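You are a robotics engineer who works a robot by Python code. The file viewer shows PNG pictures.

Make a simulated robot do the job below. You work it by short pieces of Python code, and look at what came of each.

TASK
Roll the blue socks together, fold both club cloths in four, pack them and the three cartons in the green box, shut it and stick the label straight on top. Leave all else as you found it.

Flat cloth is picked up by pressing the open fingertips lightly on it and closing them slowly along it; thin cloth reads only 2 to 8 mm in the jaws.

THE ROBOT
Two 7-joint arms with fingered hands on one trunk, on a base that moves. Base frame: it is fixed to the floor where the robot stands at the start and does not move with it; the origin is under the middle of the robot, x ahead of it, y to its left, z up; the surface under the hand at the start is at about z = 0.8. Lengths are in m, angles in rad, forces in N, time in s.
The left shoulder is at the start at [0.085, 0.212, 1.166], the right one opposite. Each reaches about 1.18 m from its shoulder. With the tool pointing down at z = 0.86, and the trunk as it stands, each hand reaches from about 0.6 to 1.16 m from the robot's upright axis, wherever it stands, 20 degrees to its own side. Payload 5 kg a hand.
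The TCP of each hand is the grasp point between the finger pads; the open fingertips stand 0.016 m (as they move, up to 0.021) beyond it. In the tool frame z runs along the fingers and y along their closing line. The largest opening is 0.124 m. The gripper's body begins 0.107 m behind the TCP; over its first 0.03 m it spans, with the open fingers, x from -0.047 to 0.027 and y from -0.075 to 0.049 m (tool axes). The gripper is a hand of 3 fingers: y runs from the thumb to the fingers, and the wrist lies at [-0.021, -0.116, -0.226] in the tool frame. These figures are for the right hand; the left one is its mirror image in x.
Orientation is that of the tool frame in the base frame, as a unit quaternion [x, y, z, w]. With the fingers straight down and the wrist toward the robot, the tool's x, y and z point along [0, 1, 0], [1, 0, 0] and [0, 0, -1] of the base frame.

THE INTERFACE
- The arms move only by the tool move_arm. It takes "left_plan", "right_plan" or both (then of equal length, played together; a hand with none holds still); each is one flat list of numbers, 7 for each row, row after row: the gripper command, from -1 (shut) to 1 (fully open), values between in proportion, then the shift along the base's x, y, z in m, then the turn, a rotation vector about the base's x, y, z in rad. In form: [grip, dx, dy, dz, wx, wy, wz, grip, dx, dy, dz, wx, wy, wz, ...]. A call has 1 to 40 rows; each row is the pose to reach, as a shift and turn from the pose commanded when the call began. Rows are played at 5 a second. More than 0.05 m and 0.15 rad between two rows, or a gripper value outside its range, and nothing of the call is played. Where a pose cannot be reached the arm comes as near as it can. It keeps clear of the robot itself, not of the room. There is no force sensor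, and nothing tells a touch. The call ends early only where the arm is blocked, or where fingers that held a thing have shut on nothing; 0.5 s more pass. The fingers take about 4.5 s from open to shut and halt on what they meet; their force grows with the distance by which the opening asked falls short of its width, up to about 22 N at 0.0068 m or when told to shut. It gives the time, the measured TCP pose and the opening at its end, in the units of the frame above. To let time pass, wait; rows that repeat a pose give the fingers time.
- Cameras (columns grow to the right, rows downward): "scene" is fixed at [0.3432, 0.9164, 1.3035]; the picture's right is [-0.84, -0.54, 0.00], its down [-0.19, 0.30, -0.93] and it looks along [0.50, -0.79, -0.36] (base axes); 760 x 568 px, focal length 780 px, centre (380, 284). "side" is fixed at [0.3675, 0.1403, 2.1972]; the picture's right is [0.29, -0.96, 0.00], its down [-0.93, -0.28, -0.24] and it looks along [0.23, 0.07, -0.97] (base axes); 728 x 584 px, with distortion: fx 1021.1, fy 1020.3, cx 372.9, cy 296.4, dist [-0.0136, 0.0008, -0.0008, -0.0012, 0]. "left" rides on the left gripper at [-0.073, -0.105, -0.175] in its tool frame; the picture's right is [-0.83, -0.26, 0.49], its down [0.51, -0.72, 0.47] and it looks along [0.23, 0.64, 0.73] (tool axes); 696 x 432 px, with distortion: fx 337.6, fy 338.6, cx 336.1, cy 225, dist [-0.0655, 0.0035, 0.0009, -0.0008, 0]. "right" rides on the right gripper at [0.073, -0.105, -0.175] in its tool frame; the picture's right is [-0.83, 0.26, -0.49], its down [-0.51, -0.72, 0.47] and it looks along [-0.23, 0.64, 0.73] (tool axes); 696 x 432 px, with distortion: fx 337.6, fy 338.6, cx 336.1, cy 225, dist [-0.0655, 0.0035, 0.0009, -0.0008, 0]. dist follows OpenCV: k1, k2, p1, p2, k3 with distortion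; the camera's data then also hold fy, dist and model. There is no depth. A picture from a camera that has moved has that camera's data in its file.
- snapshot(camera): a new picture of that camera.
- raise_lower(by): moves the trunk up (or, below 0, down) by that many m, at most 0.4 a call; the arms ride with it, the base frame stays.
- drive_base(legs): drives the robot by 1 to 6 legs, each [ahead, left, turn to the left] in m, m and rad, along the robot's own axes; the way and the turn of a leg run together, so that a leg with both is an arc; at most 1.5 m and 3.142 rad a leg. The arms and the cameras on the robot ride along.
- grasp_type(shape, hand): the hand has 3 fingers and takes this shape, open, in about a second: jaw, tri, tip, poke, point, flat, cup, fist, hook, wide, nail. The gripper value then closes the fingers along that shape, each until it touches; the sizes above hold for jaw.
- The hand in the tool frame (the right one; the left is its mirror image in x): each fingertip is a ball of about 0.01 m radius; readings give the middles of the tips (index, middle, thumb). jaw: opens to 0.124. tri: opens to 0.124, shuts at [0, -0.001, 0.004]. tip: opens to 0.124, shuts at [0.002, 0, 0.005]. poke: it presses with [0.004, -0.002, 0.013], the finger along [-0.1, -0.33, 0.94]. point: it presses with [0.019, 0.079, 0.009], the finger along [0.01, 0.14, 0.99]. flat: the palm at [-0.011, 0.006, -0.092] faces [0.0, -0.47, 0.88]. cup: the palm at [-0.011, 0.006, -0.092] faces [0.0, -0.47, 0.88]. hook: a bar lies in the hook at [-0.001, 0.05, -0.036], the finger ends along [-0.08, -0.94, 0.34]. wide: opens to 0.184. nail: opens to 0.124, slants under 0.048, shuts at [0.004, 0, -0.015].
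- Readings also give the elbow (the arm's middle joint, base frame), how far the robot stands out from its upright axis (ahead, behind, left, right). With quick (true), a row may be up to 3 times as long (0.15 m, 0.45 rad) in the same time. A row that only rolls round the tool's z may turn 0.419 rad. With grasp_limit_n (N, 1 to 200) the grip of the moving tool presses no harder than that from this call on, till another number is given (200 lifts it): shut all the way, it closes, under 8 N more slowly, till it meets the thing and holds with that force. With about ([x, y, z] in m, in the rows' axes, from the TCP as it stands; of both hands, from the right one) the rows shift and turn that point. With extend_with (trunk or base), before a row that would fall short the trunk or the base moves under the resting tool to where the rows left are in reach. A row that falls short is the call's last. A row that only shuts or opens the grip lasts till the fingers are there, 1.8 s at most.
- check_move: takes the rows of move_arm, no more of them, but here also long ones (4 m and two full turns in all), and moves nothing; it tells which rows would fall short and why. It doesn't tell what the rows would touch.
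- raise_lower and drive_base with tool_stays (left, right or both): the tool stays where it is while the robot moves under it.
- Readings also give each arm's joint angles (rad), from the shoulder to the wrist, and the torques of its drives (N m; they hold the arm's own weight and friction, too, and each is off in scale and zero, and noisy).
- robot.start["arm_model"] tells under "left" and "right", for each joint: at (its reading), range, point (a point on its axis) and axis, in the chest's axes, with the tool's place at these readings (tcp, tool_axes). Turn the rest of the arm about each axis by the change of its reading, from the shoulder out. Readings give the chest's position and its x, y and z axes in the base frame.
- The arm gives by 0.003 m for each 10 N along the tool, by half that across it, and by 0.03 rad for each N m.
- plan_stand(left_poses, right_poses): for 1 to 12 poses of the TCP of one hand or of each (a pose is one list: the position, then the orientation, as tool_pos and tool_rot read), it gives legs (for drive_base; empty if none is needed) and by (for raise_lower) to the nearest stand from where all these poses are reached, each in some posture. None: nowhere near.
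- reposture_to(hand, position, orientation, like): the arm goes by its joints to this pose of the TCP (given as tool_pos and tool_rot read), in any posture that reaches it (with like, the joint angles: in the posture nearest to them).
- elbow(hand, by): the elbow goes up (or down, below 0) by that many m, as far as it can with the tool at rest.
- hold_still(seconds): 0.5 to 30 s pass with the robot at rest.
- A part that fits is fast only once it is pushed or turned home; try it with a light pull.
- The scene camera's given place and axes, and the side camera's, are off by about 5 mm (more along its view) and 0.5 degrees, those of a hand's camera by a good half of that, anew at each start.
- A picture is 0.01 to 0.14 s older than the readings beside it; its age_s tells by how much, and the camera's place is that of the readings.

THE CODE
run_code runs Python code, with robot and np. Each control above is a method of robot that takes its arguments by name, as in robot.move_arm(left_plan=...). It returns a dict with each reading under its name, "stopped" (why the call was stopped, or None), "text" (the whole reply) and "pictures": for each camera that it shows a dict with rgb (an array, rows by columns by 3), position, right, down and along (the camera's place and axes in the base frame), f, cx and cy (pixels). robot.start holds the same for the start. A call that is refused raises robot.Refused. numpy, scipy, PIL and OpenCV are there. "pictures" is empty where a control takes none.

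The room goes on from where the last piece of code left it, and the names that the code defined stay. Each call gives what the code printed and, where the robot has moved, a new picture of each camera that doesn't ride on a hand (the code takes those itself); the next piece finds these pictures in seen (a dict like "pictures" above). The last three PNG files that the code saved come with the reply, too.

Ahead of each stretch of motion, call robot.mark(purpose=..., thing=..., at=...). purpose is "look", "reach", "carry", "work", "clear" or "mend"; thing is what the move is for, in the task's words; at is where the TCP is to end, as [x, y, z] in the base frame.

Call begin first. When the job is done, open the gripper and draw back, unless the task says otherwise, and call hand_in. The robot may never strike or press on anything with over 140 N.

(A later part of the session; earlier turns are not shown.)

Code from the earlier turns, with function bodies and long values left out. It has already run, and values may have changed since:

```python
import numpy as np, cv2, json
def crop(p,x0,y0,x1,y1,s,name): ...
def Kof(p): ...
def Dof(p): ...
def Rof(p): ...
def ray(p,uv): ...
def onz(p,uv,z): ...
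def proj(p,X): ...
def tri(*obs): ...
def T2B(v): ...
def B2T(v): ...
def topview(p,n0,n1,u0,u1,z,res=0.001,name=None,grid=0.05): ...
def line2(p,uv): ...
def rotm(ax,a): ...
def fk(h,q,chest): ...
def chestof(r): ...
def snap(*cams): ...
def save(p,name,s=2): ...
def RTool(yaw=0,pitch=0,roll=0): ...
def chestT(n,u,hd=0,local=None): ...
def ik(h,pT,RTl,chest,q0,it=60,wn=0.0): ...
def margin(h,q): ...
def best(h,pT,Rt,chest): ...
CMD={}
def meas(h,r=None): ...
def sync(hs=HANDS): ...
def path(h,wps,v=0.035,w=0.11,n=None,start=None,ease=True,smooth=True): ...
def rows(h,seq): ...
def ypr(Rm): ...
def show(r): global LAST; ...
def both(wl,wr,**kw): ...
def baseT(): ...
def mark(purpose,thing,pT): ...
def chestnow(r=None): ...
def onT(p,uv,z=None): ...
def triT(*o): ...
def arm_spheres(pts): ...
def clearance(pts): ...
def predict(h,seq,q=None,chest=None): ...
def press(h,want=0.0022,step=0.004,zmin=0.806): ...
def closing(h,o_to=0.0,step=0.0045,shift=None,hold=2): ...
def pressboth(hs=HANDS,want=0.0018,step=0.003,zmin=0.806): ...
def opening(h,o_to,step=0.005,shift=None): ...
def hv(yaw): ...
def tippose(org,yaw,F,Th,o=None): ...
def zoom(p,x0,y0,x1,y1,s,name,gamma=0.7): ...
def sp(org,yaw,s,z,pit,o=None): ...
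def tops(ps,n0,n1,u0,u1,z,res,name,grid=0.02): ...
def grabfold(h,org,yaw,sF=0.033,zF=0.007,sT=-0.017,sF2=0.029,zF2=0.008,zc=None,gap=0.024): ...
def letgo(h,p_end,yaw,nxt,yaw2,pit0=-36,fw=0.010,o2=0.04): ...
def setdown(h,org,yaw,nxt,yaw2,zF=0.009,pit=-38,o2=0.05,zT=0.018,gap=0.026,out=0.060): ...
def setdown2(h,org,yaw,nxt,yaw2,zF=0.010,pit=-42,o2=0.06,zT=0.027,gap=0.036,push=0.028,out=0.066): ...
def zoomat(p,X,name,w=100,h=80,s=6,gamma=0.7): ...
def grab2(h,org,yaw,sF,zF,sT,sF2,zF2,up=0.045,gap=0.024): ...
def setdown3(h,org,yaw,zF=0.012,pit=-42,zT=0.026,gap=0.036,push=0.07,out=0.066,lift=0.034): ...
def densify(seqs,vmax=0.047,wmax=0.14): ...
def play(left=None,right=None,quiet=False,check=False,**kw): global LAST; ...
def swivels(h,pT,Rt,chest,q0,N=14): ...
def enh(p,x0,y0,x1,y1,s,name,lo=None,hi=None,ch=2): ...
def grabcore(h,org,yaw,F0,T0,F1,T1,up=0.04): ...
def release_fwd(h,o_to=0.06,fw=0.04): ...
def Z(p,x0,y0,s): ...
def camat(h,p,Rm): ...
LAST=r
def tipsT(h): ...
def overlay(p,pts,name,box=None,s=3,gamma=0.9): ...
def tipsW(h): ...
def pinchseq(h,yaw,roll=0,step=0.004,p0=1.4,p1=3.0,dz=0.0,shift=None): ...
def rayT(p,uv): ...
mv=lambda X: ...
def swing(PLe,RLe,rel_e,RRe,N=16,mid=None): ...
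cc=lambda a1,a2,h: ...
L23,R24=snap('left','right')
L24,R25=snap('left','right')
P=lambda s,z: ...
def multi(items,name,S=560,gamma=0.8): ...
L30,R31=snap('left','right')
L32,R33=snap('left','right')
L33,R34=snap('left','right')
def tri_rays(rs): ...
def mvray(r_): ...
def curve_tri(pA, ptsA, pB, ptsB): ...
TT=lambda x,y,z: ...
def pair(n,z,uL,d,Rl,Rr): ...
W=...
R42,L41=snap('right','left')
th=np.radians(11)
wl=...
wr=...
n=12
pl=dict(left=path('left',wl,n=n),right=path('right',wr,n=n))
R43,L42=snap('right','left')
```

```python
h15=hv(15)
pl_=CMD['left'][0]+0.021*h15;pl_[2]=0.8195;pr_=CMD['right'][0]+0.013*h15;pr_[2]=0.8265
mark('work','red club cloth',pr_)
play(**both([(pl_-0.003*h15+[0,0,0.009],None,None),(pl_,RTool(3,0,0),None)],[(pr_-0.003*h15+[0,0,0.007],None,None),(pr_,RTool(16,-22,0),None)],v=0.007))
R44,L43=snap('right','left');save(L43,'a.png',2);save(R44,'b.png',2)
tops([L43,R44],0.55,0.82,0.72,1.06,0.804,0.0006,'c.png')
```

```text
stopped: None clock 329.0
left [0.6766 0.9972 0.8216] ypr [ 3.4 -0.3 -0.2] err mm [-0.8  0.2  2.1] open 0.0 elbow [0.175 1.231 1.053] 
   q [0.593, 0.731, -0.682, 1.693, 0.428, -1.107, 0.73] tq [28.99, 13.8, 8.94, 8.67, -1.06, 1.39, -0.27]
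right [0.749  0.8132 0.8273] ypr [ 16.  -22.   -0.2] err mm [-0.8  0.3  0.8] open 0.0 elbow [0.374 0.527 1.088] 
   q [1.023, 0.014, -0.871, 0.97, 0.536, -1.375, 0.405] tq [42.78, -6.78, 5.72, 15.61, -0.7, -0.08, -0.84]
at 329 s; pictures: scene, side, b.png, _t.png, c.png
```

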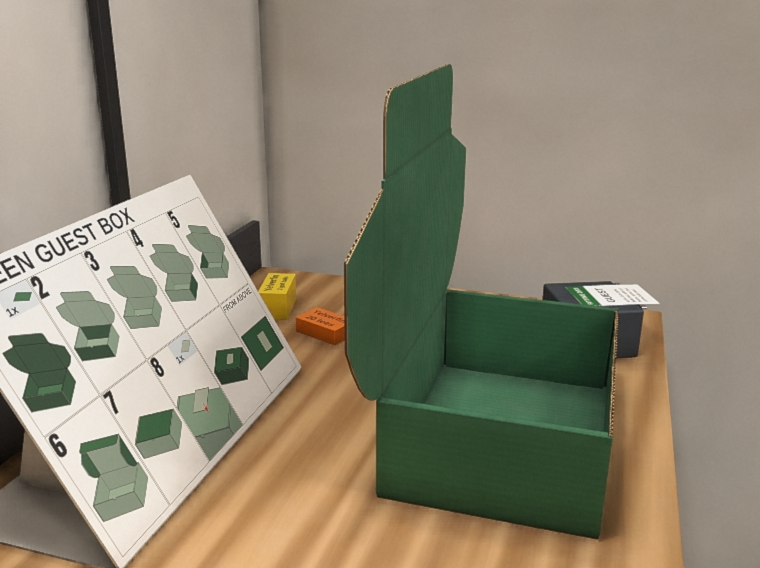

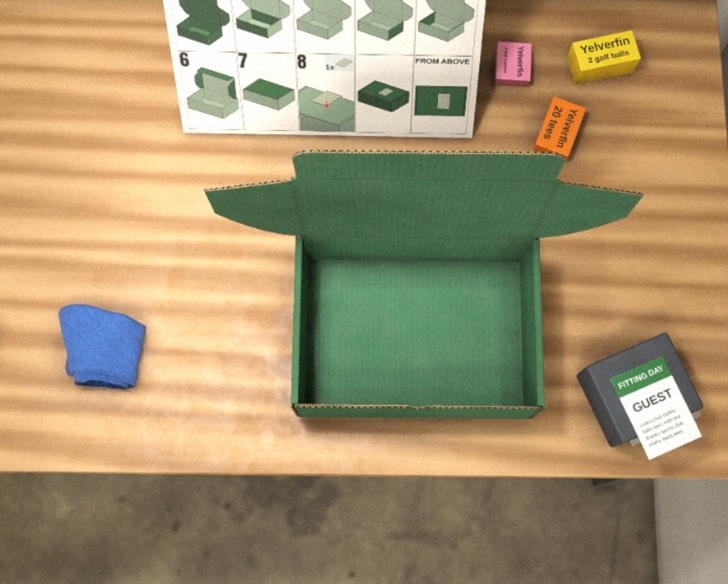

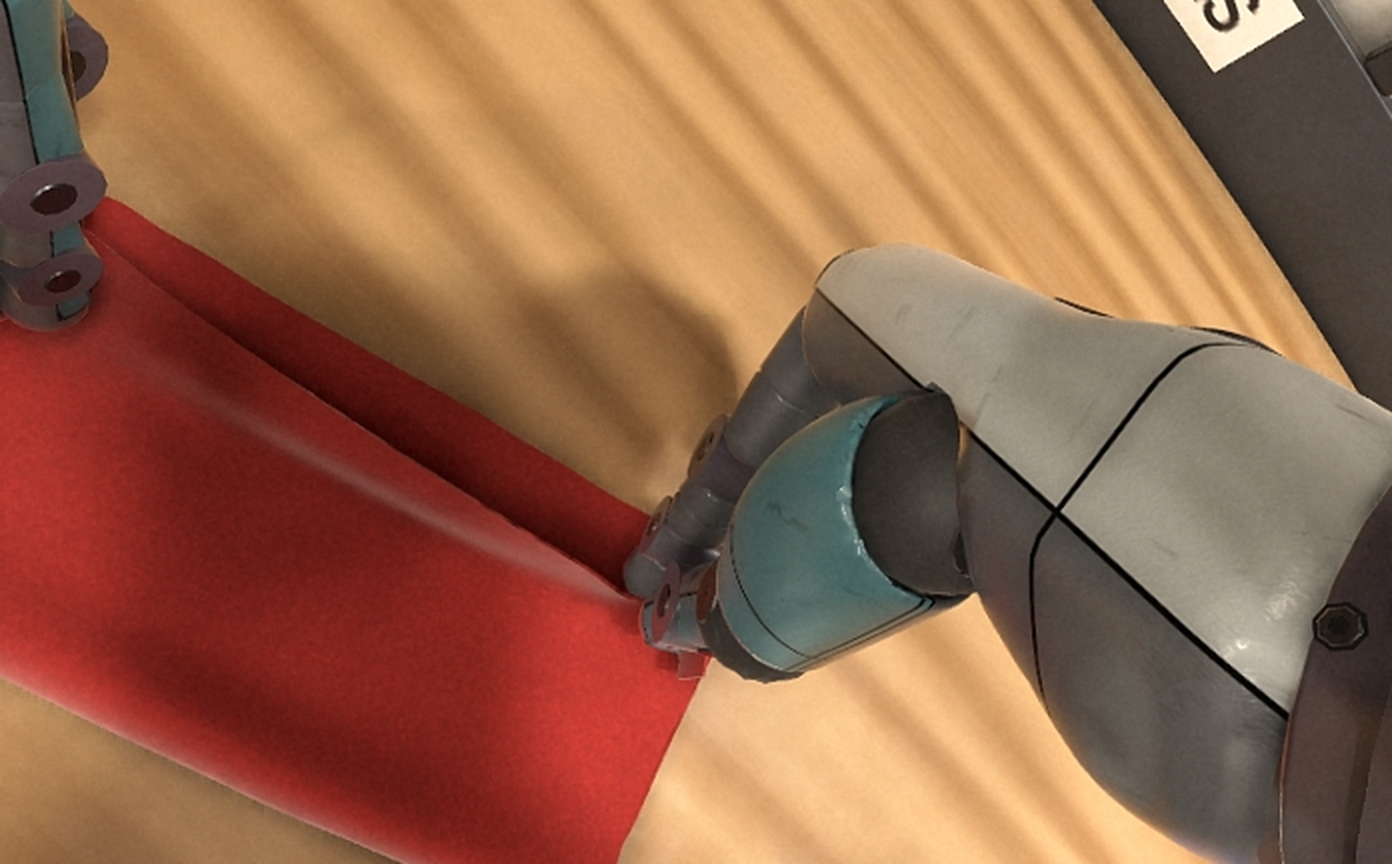

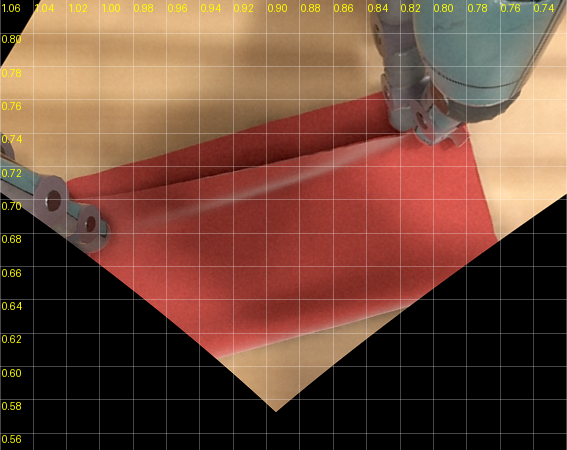

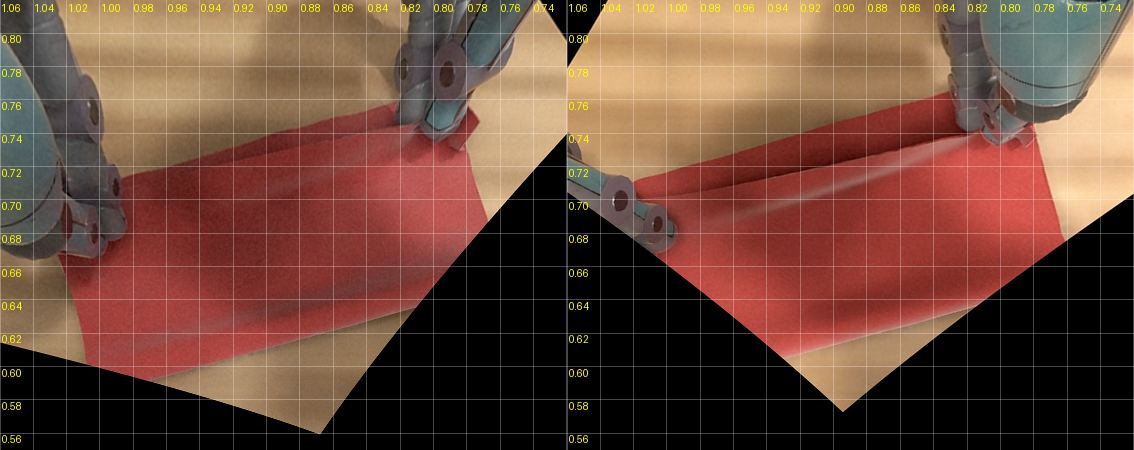

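```python
pl_=CMD['left'][0]+0.010*h15;pr_=CMD['right'][0]+0.013*h15-[0,0,0.002]
sl=path('left',[(pl_,None,None)],n=3);sr=path('right',[(pr_,None,None)],n=3)
mark('work','red club cloth',pr_)
play(left=sl,right=sr,quiet=True)
mark('clear','red club cloth',(0.74,0.76,0.91))
sl=opening('left',0.04,0.006,shift=0.018*hv(5)+np.array([0,0,0.003]))
sr=opening('right',0.04,0.006,shift=0.026*h15+np.array([0,0,0.005]))
stl,str_=sl[-1],sr[-1]
wl=[(stl[0]+[0.004,0,0.03],None,None),((0.69,1.0,0.90),RTool(-35,3,0),0.046)];wr=[(str_[0]+[0.004,0,0.03],None,None),((0.72,0.77,0.91),RTool(30,3,0),0.046)]
n=10
play(left=sl+path('left',wl,n=n,start=stl),right=sr+path('right',wr,n=n,start=str_))
R45,L44=snap('right','left');save(L44,'a.png',2);save(R45,'b.png',2)
tops([L44,R45],0.55,0.82,0.72,1.06,0.805,0.0006,'c.png')
```

```text
stopped: None clock 334.4
left [0.6882 0.9996 0.9025] ypr [-34.2   3.   -0. ] err mm [-1.8 -0.4  2.5] open 0.0441 elbow [0.195 1.28  1.123] 
   q [0.749, 0.874, -0.742, 1.655, 1.084, -0.916, -0.103] tq [30.98, 14.88, 9.15, 7.87, 0.22, 1.96, -0.16]
right [0.7192 0.7697 0.9109] ypr [29.6  2.9 -0.2] err mm [-0.8 -0.3  0.9] open 0.0465 elbow [0.341 0.346 1.089] 
   q [0.99, 0.405, -1.063, 1.578, 0.597, -1.087, 0.494] tq [38.72, -1.37, 12.15, 13.18, -0.57, 0.67, -0.7]
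at 334 s; pictures: scene, side, b.png, _t.png, c.png
```

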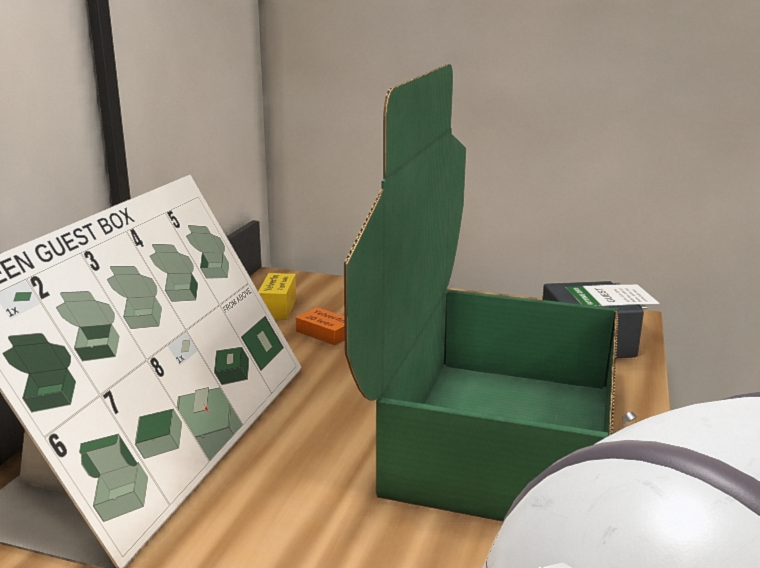

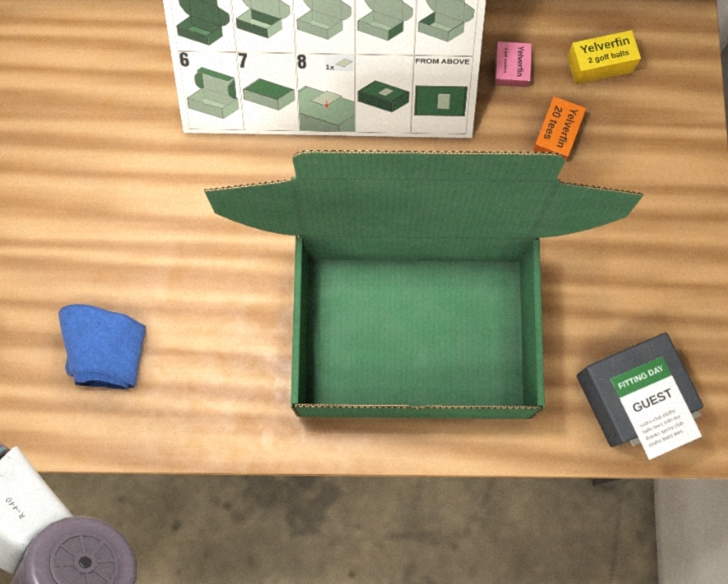

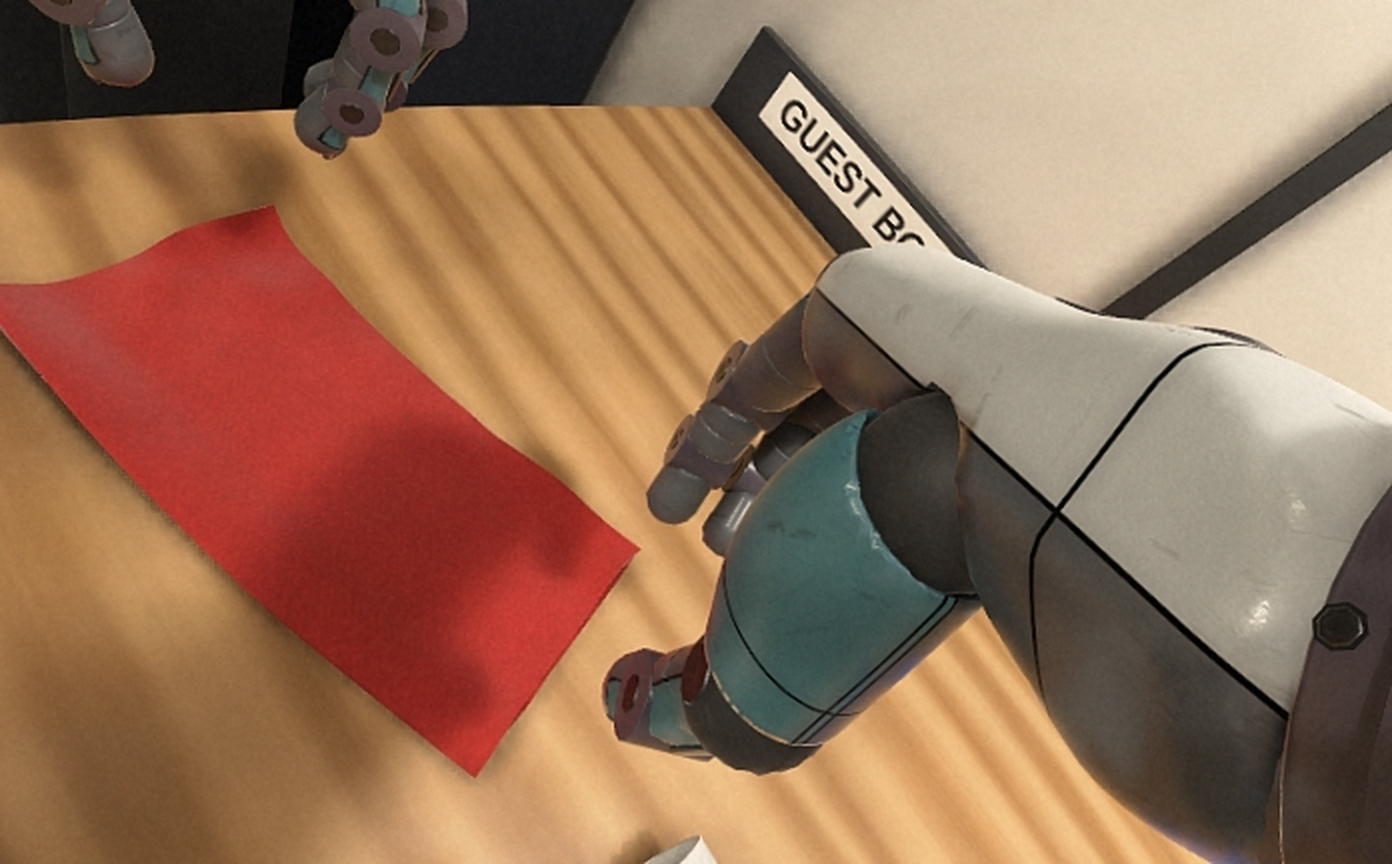

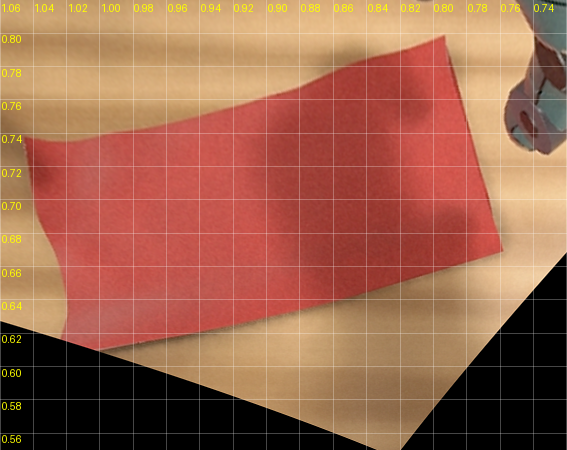

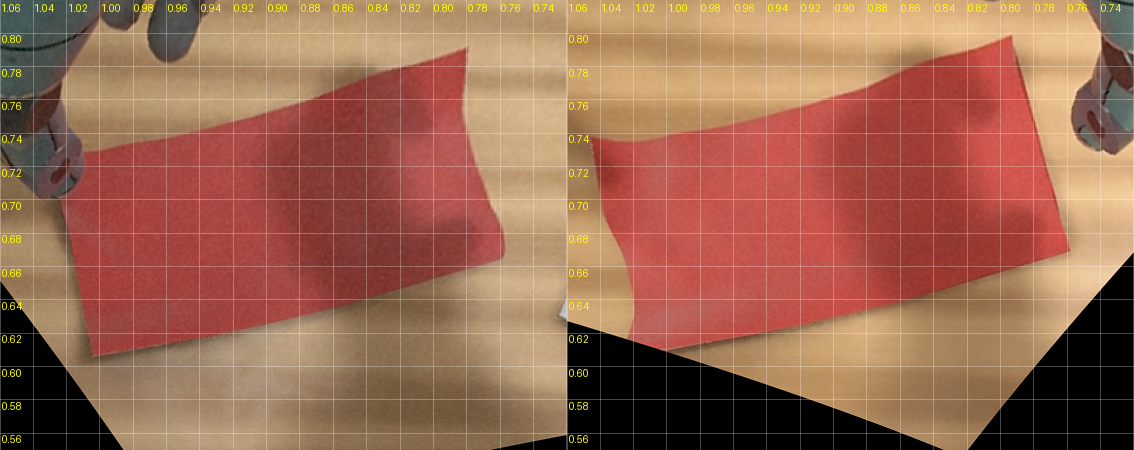

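```python
tops([R24,R25],0.55,0.78,0.62,0.95,0.806,0.0006,'a.png')
tops([L23,L24],0.55,0.78,0.62,0.95,0.806,0.0006,'b.png')
tops([L30,L32,L33],0.54,0.76,0.54,0.76,0.806,0.0005,'c.png')
```

```text
at 334 s; pictures: b.png, _t.png, c.png
```

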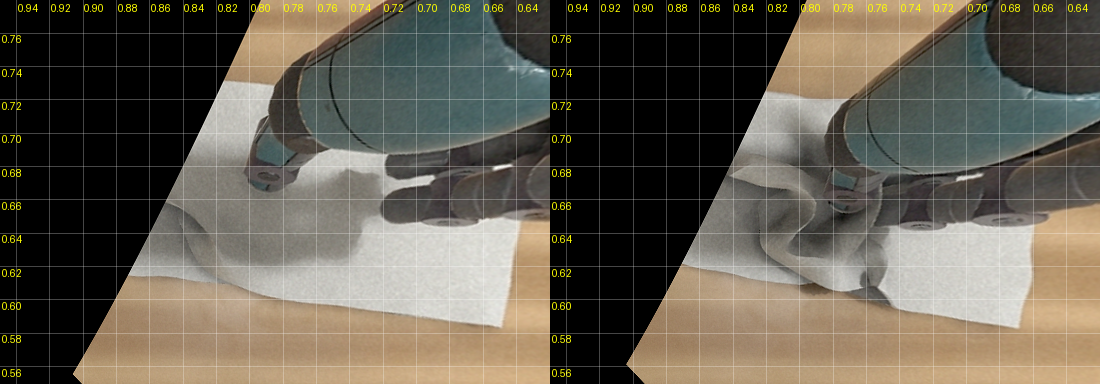

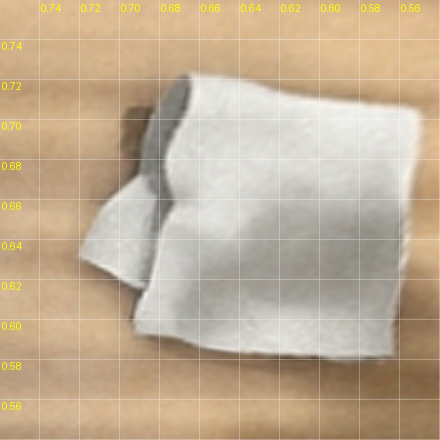

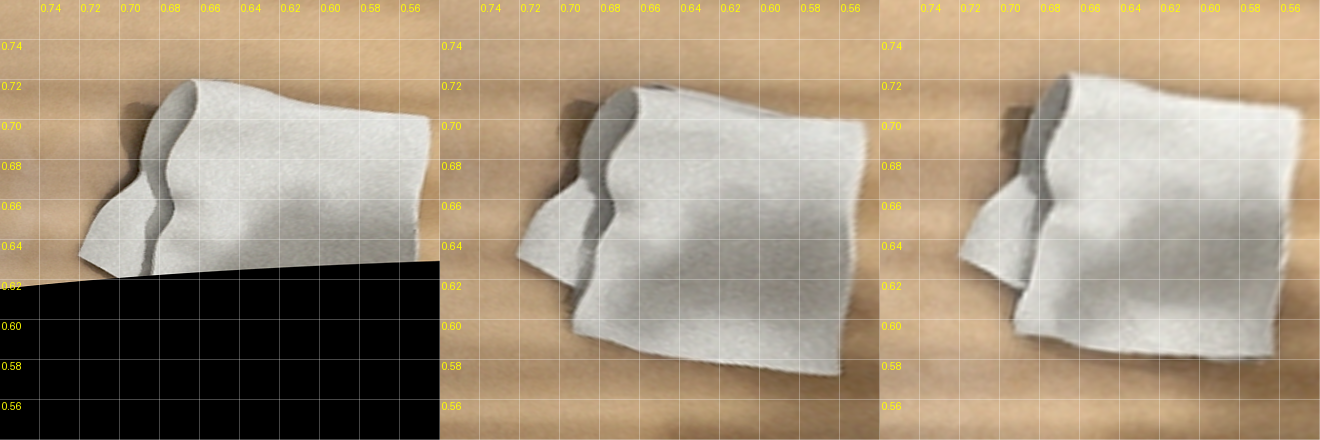

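View a.png

```text
The path a.png is not an absolute path, it should start with `/`. Maybe you meant /a.png?
```

```python
tops([R24,R25],0.55,0.78,0.62,0.95,0.806,0.0006,'a.png')
import os;print(os.getcwd())
```

```text
/workdir/runs/start0
at 334 s; pictures: _t.png, a.png
```

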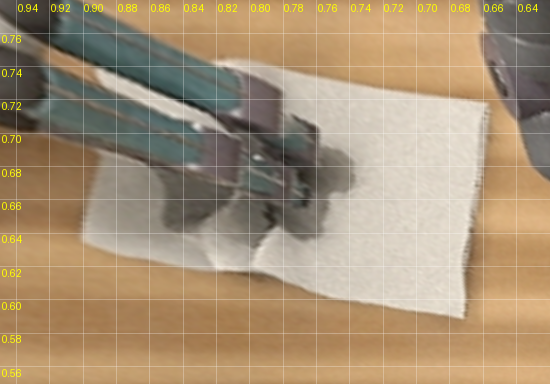

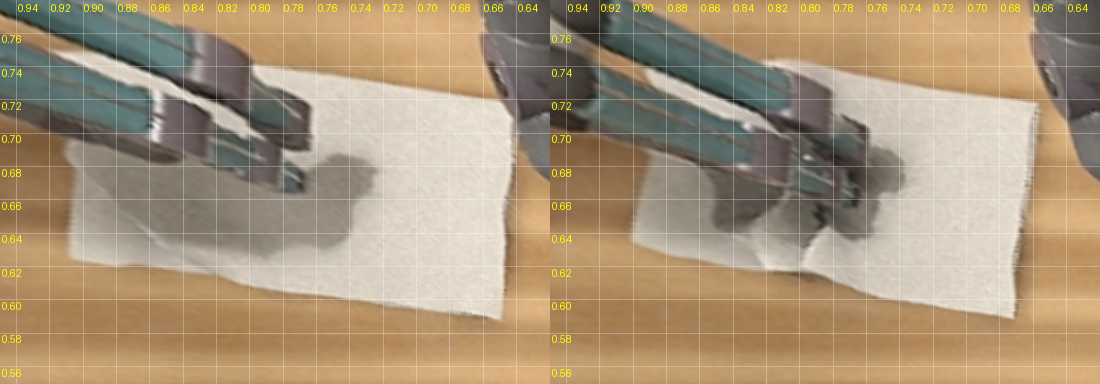

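```python
cR=np.array([0.692,0.896]);yw=-76.5
mark('reach','red club cloth',(*cR,0.815))
Rm=RTool(yw,1.4,0)
pl=both([((0.692,0.905,0.86),Rm,0.046),((*cR,0.83),None,None)],[((0.66,0.66,0.95),RTool(42,5,25),0.046)],v=0.03)
predict('left',pl['left']);predict('right',pl['right'])
play(**pl,quiet=True)
play(left=path('left',[((*cR,0.812),Rm,0.046)],v=0.01),quiet=True)
print(meas('left')[0]-CMD['left'][0])
press('left',want=0.005,step=0.003,zmin=0.805)
print(LAST['left_fingertips'],LAST['left_opening'])
R46,L45=snap('right','left');save(R46,'b.png',2)
tops([L45,R46],0.57,0.82,0.72,1.06,0.805,0.0006,'c.png')
```

```text
left q [ 0.89  0.63 -0.87  1.32  1.49 -1.12 -1.02] elbow [0.278 1.19  1.096] err 0.0002 margin 0.87 {}
right q [ 0.9   0.68 -0.88  1.62  1.4  -0.96  0.02] elbow [0.275 0.228 1.106] err 0.0 margin 0.83 {}
[-0.0023 -0.      0.0025]
left z cmd 0.8085 meas 0.814 tq 33.11
[[-0.0088, 0.0334, 0.0051], [0.0154, 0.0333, 0.0045], [0.0004, -0.034, 0.0042]] 0.0447
at 338 s; pictures: scene, side, b.png, _t.png, c.png
```

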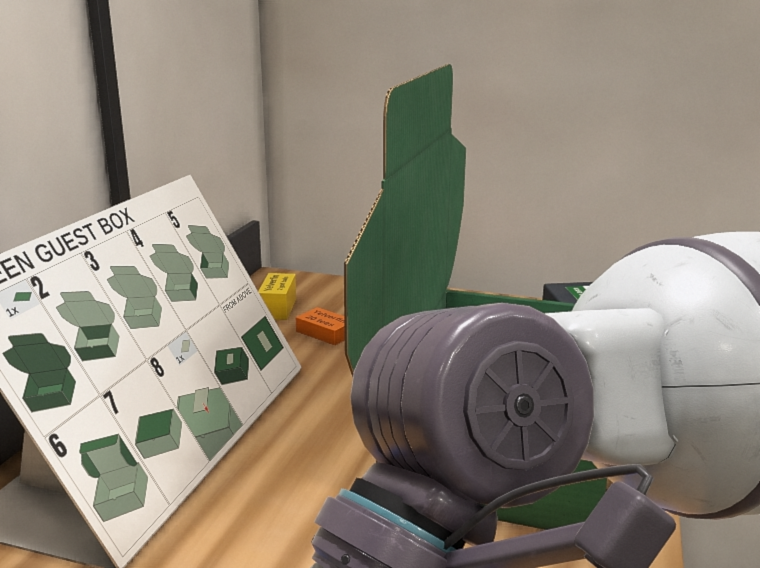

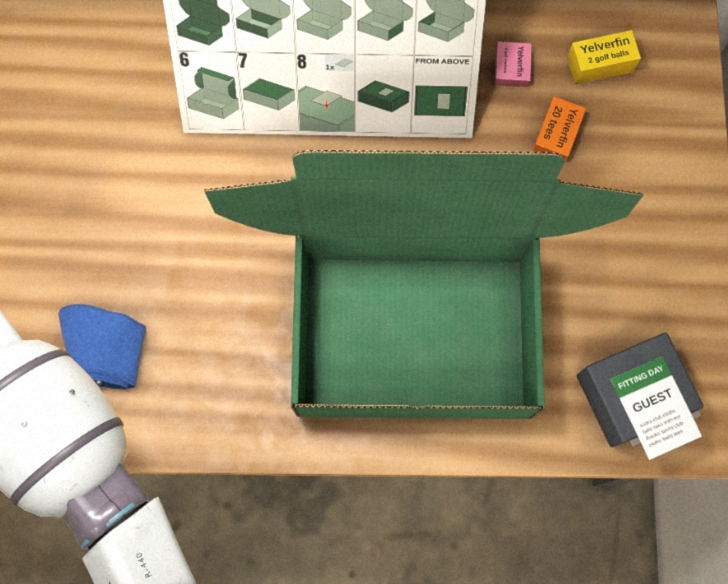

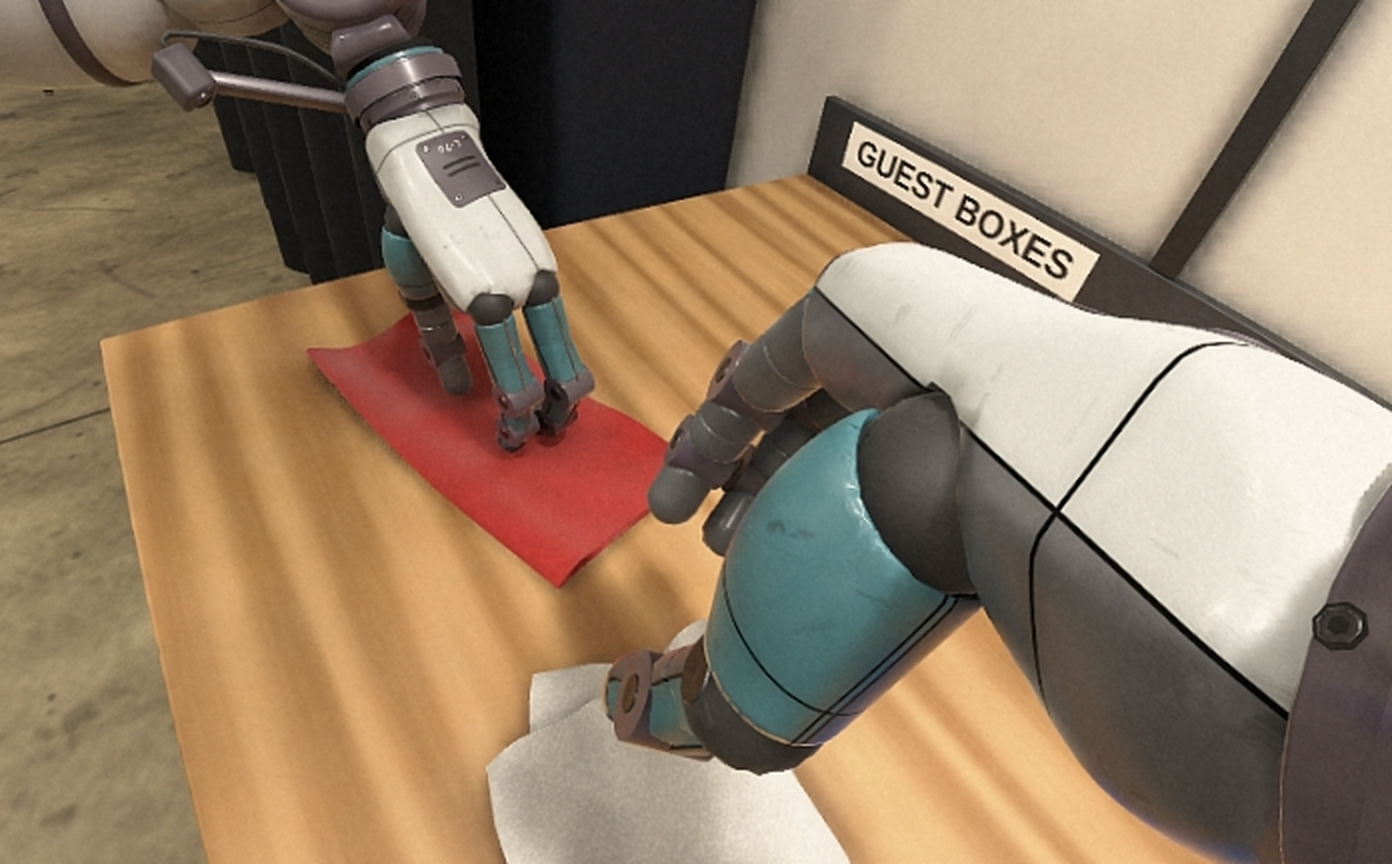

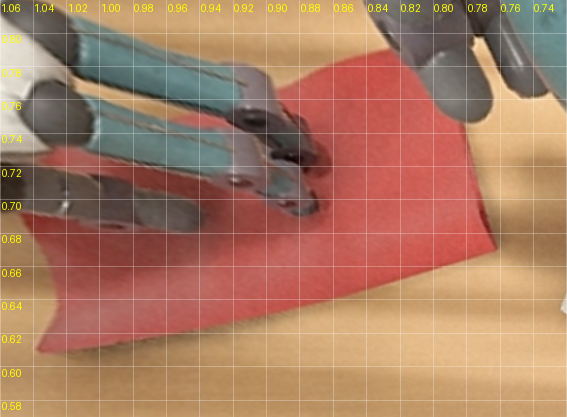

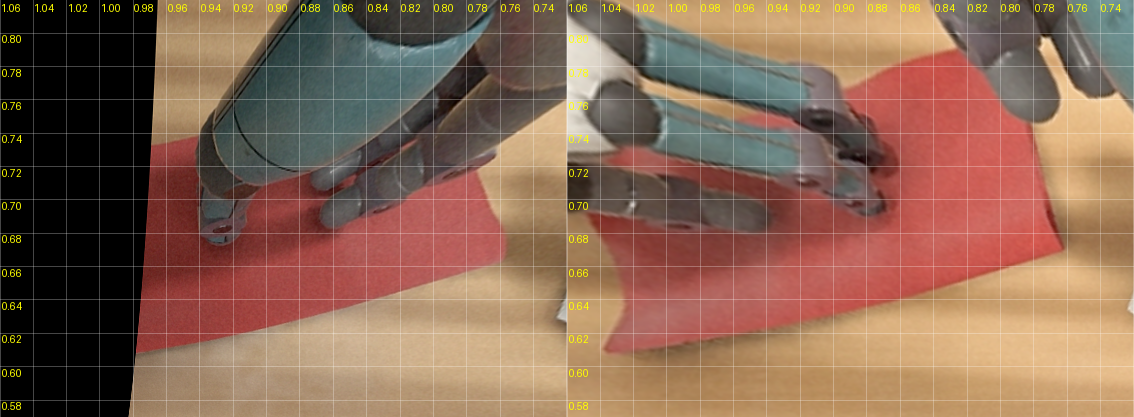

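```python
play(left=pinchseq('left',yw,shift=-0.025*hv(yw),p1=2.5),quiet=True);print(LAST['left_opening'],LAST['left_fingertips'],meas('left')[0]-CMD['left'][0])
R47,L46=snap('right','left');multi([(L46,(280,150,560,432)),(R47,(140,130,360,320))],'b.png',700,0.6)
tops([L46,R47],0.57,0.82,0.72,1.06,0.805,0.0006,'c.png')
```

```text
0.0057 [[-0.0083, 0.0123, 0.0043], [0.0154, 0.0082, 0.002], [-0.001, -0.0048, 0.0008]] [-0.0013 -0.0008  0.0032]
at 342 s; pictures: scene, side, b.png, _t.png, c.png
```

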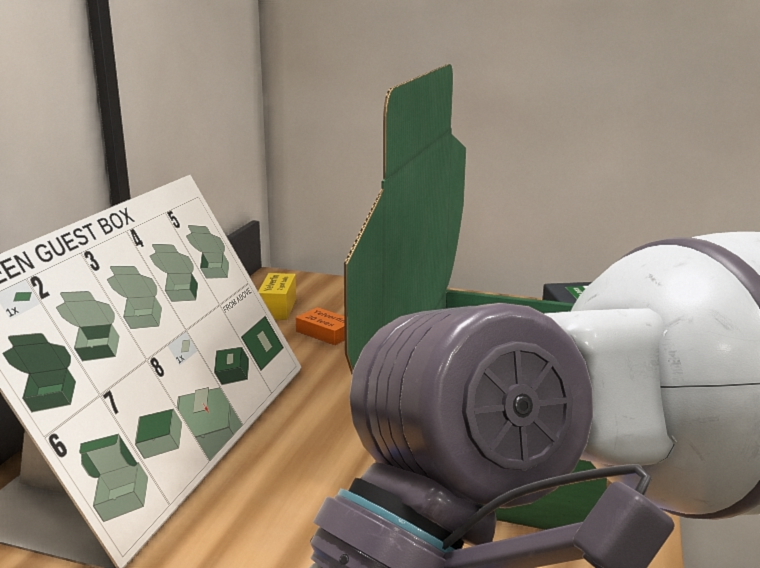

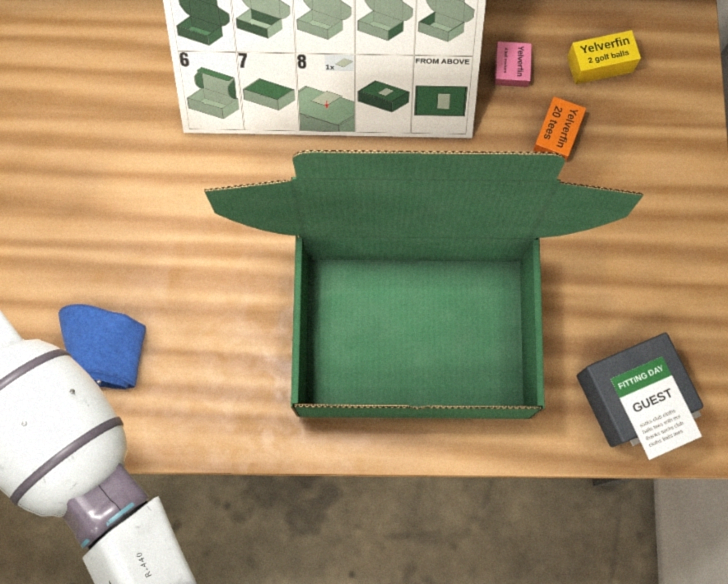

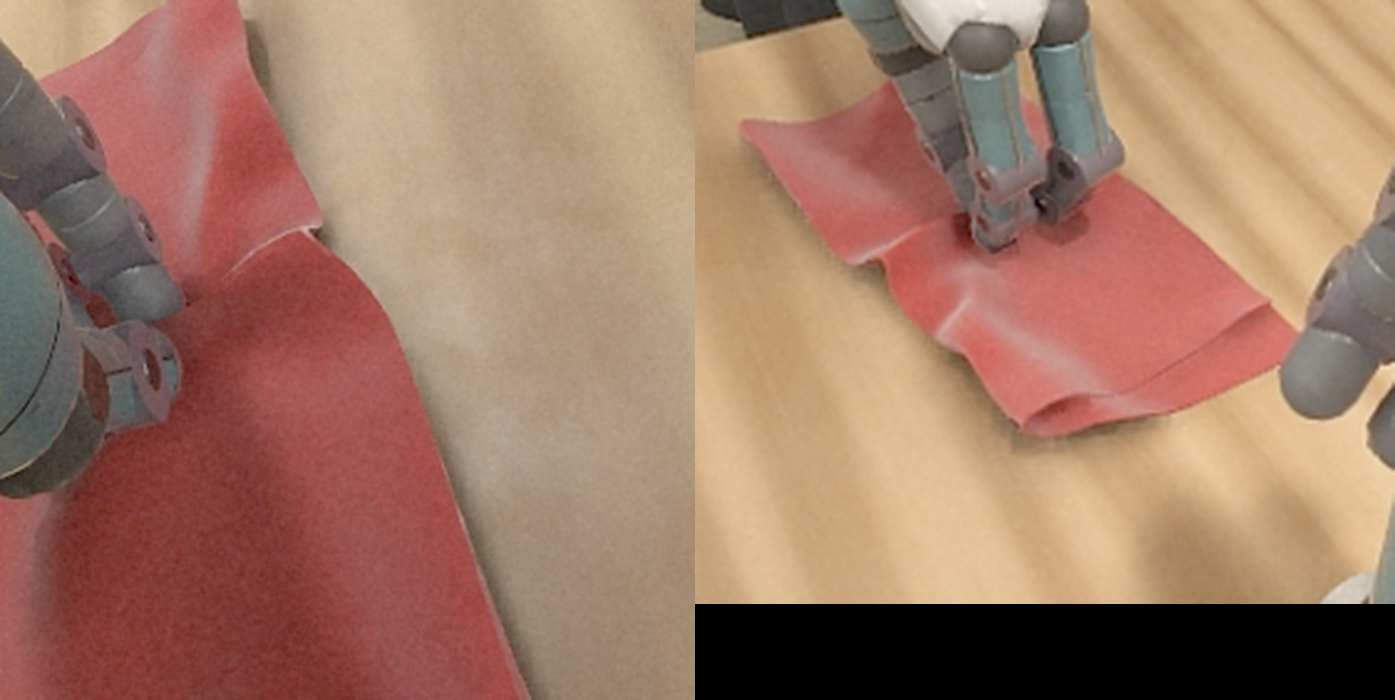

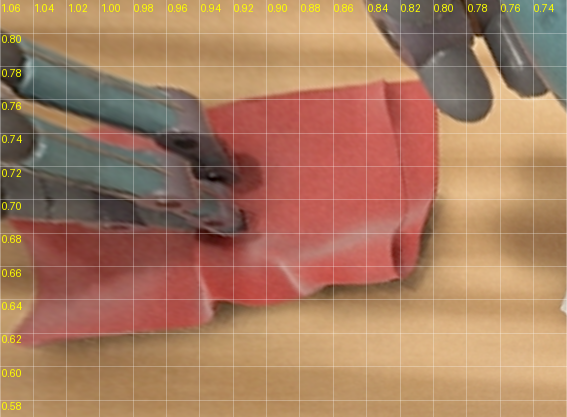

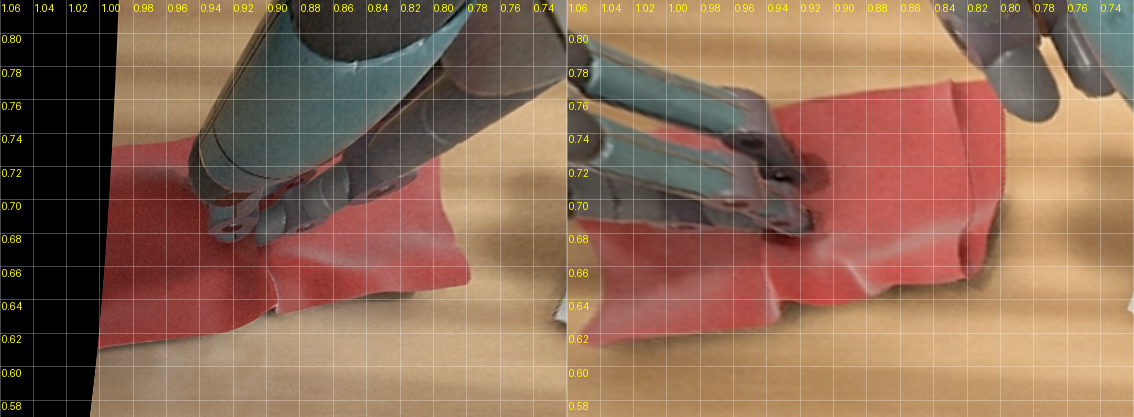

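```python
mark('mend','red club cloth',(*cR,0.8085))
p,Rm,o=CMD['left'];seq=[]
for o_ in np.arange(0.010,0.0461,0.004):
    f=(o_-0.006)/0.04;seq.append((p+0.025*hv(yw)*f,RTool(yw,2.5-1.1*f,0),o_))
seq.append(seq[-1])
play(left=seq,quiet=True);print(LAST['left_opening'],LAST['left_fingertips'],meas('left')[0]-CMD['left'][0])
R48,L47=snap('right','left');multi([(L47,(280,150,560,432)),(R48,(140,130,360,320))],'b.png',700,0.6)
tops([L47,R48],0.57,0.82,0.72,1.06,0.805,0.0006,'c.png')
```

```text
0.0447 [[-0.0091, 0.0269, 0.0046], [0.0145, 0.0296, 0.0036], [0.0003, -0.0325, 0.003]] [-0.0017  0.001   0.0045]
at 345 s; pictures: scene, side, b.png, _t.png, c.png
```

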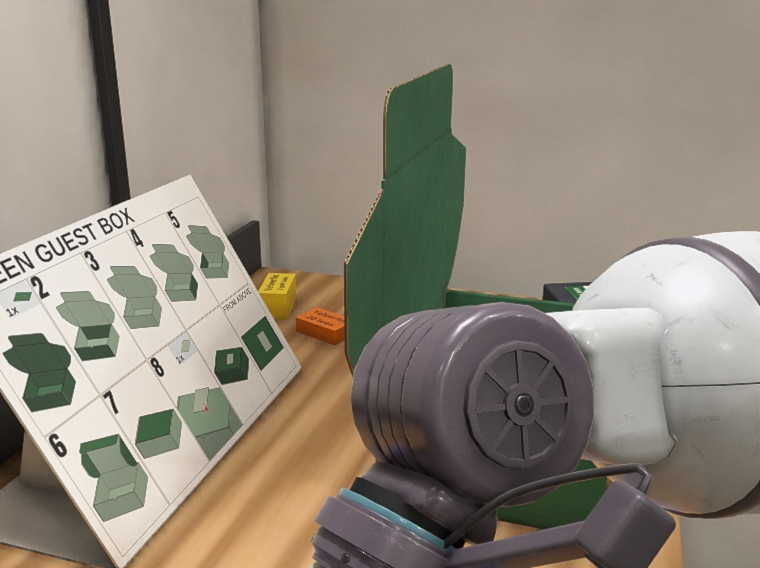

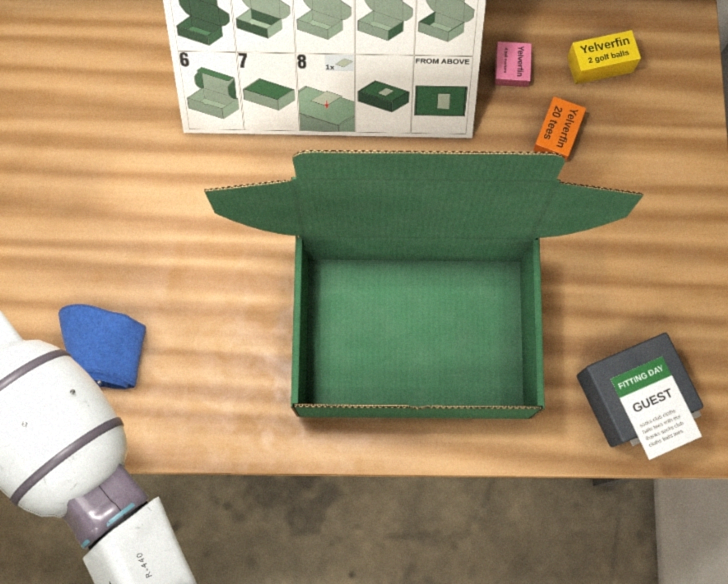

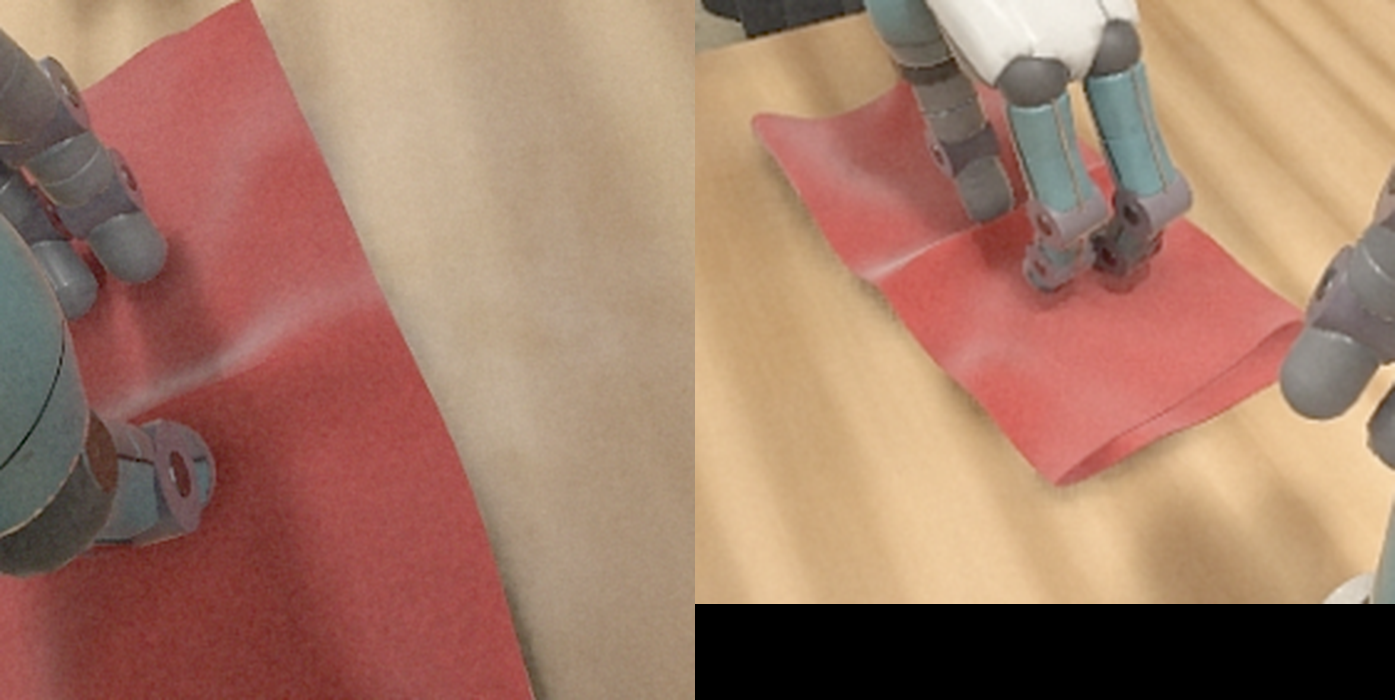

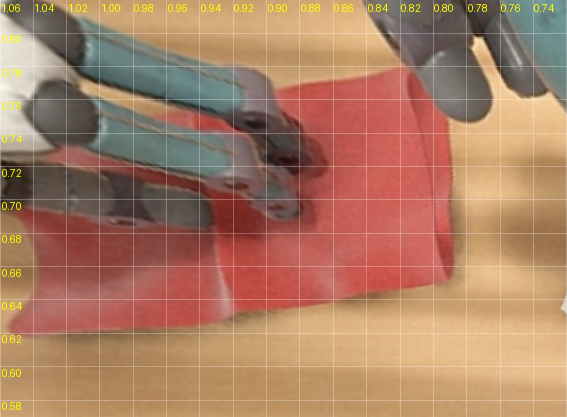

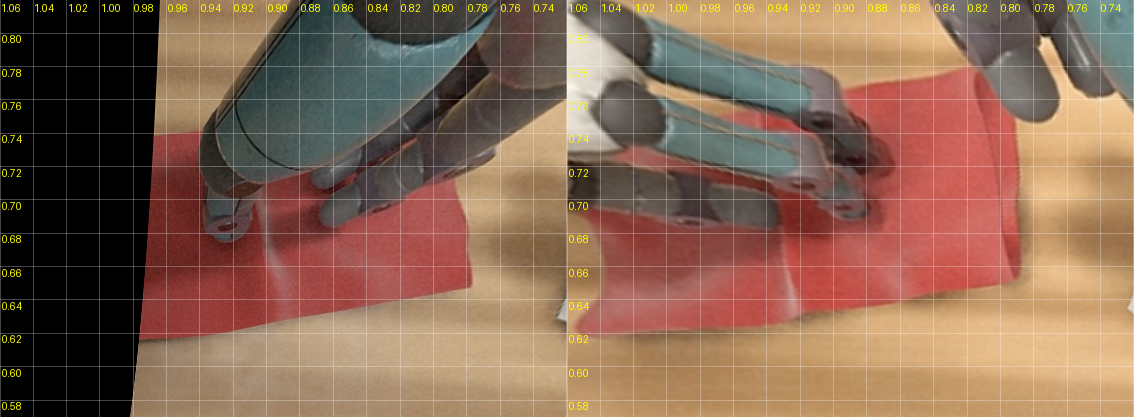

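```python
yr=98
Rr=RTool(yr,1.5,-30)
tR=np.array([0.632,0.898,0.845])
wl=[(CMD['left'][0]+[0,0,0.025],None,None),((0.715,0.915,0.885),RTool(-82,1.5,-12),0.05)]
wr=[((0.62,0.78,0.90),RTool(75,3,-10),0.042),(tR+[-0.012,0,0.01],Rr,0.042)]
pl=both(wl,wr,v=0.035)
predict('left',pl['left']);predict('right',pl['right'])
play(**pl,check=True)
print(np.round(Rr,2))
```

```text
left q [ 1.05  0.54 -0.87  1.05  1.63 -1.42 -1.11] elbow [0.336 1.152 1.132] err 0.0003 margin 0.58 {'cab': 0.116}
right q [ 0.99  0.36 -1.29  1.61  0.89 -0.75 -0.74] elbow [0.341 0.372 1.077] err 0.0002 margin 0.76 {}
every row is in reach
left fingertips at the last pose, as now bent (base frame): [[0.434, 1.045, 0.885], [0.455, 1.055, 0.88], [0.413, 1.111, 0.883]]
right fingertips at the last pose, as now bent (base frame): [[0.325, 1.062, 0.848], [0.345, 1.071, 0.86], [0.359, 1.004, 0.852]]
[[-0.86 -0.15  0.49]
 [-0.12  0.99  0.1 ]
 [-0.5   0.02 -0.87]]
at 345 s; pictures: scene, side
```

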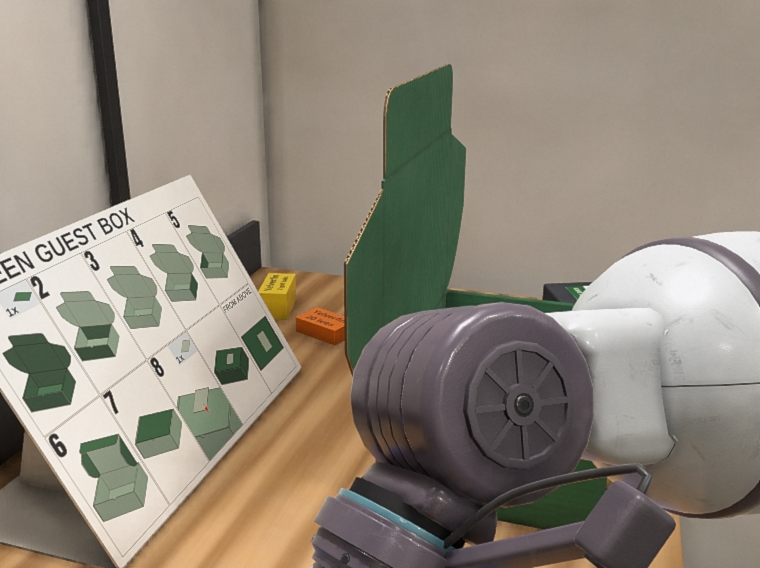

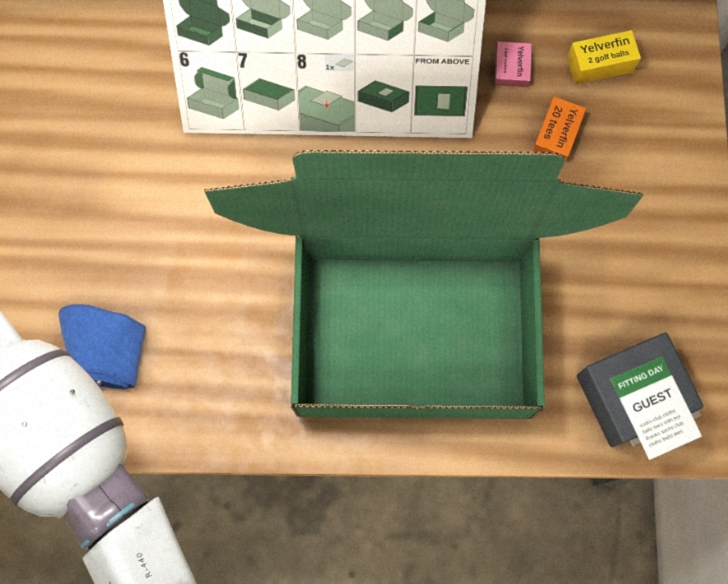

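```python
Rr=RTool(yr,4,-20)
mark('mend','red club cloth',(0.632,0.898,0.82))
wl=[(CMD['left'][0]+[0,0,0.025],None,None),((0.715,0.915,0.875),RTool(-82,1.5,-12),0.05)]
wr=[((0.62,0.78,0.90),RTool(75,3,-5),0.042),((0.620,0.895,0.85),Rr,0.042)]
play(**both(wl,wr,v=0.035))
R49,L48=snap('right','left');save(L48,'a.png',2);save(R49,'b.png',2)
tops([L48,R49],0.57,0.82,0.72,1.06,0.808,0.0006,'c.png')
```

```text
stopped: None clock 348.6
left [0.7135 0.9143 0.8775] ypr [-81.4   1.5 -11.9] err mm [-1.5 -0.7  2.5] open 0.0495 elbow [0.334 1.154 1.13 ] 
   q [1.038, 0.545, -0.873, 1.052, 1.634, -1.403, -1.108] tq [40.69, 8.68, 7.86, 8.09, 1.6, 0.65, -0.17]
right [0.6191 0.8946 0.851 ] ypr [ 97.9   3.9 -20.1] err mm [-0.9 -0.4  1. ] open 0.0441 elbow [0.346 0.384 1.078] 
   q [0.99, 0.33, -1.236, 1.52, 1.141, -0.834, -0.862] tq [36.29, -3.84, 12.49, 13.75, 0.47, 0.8, -0.59]
at 349 s; pictures: scene, side, b.png, _t.png, c.png
```

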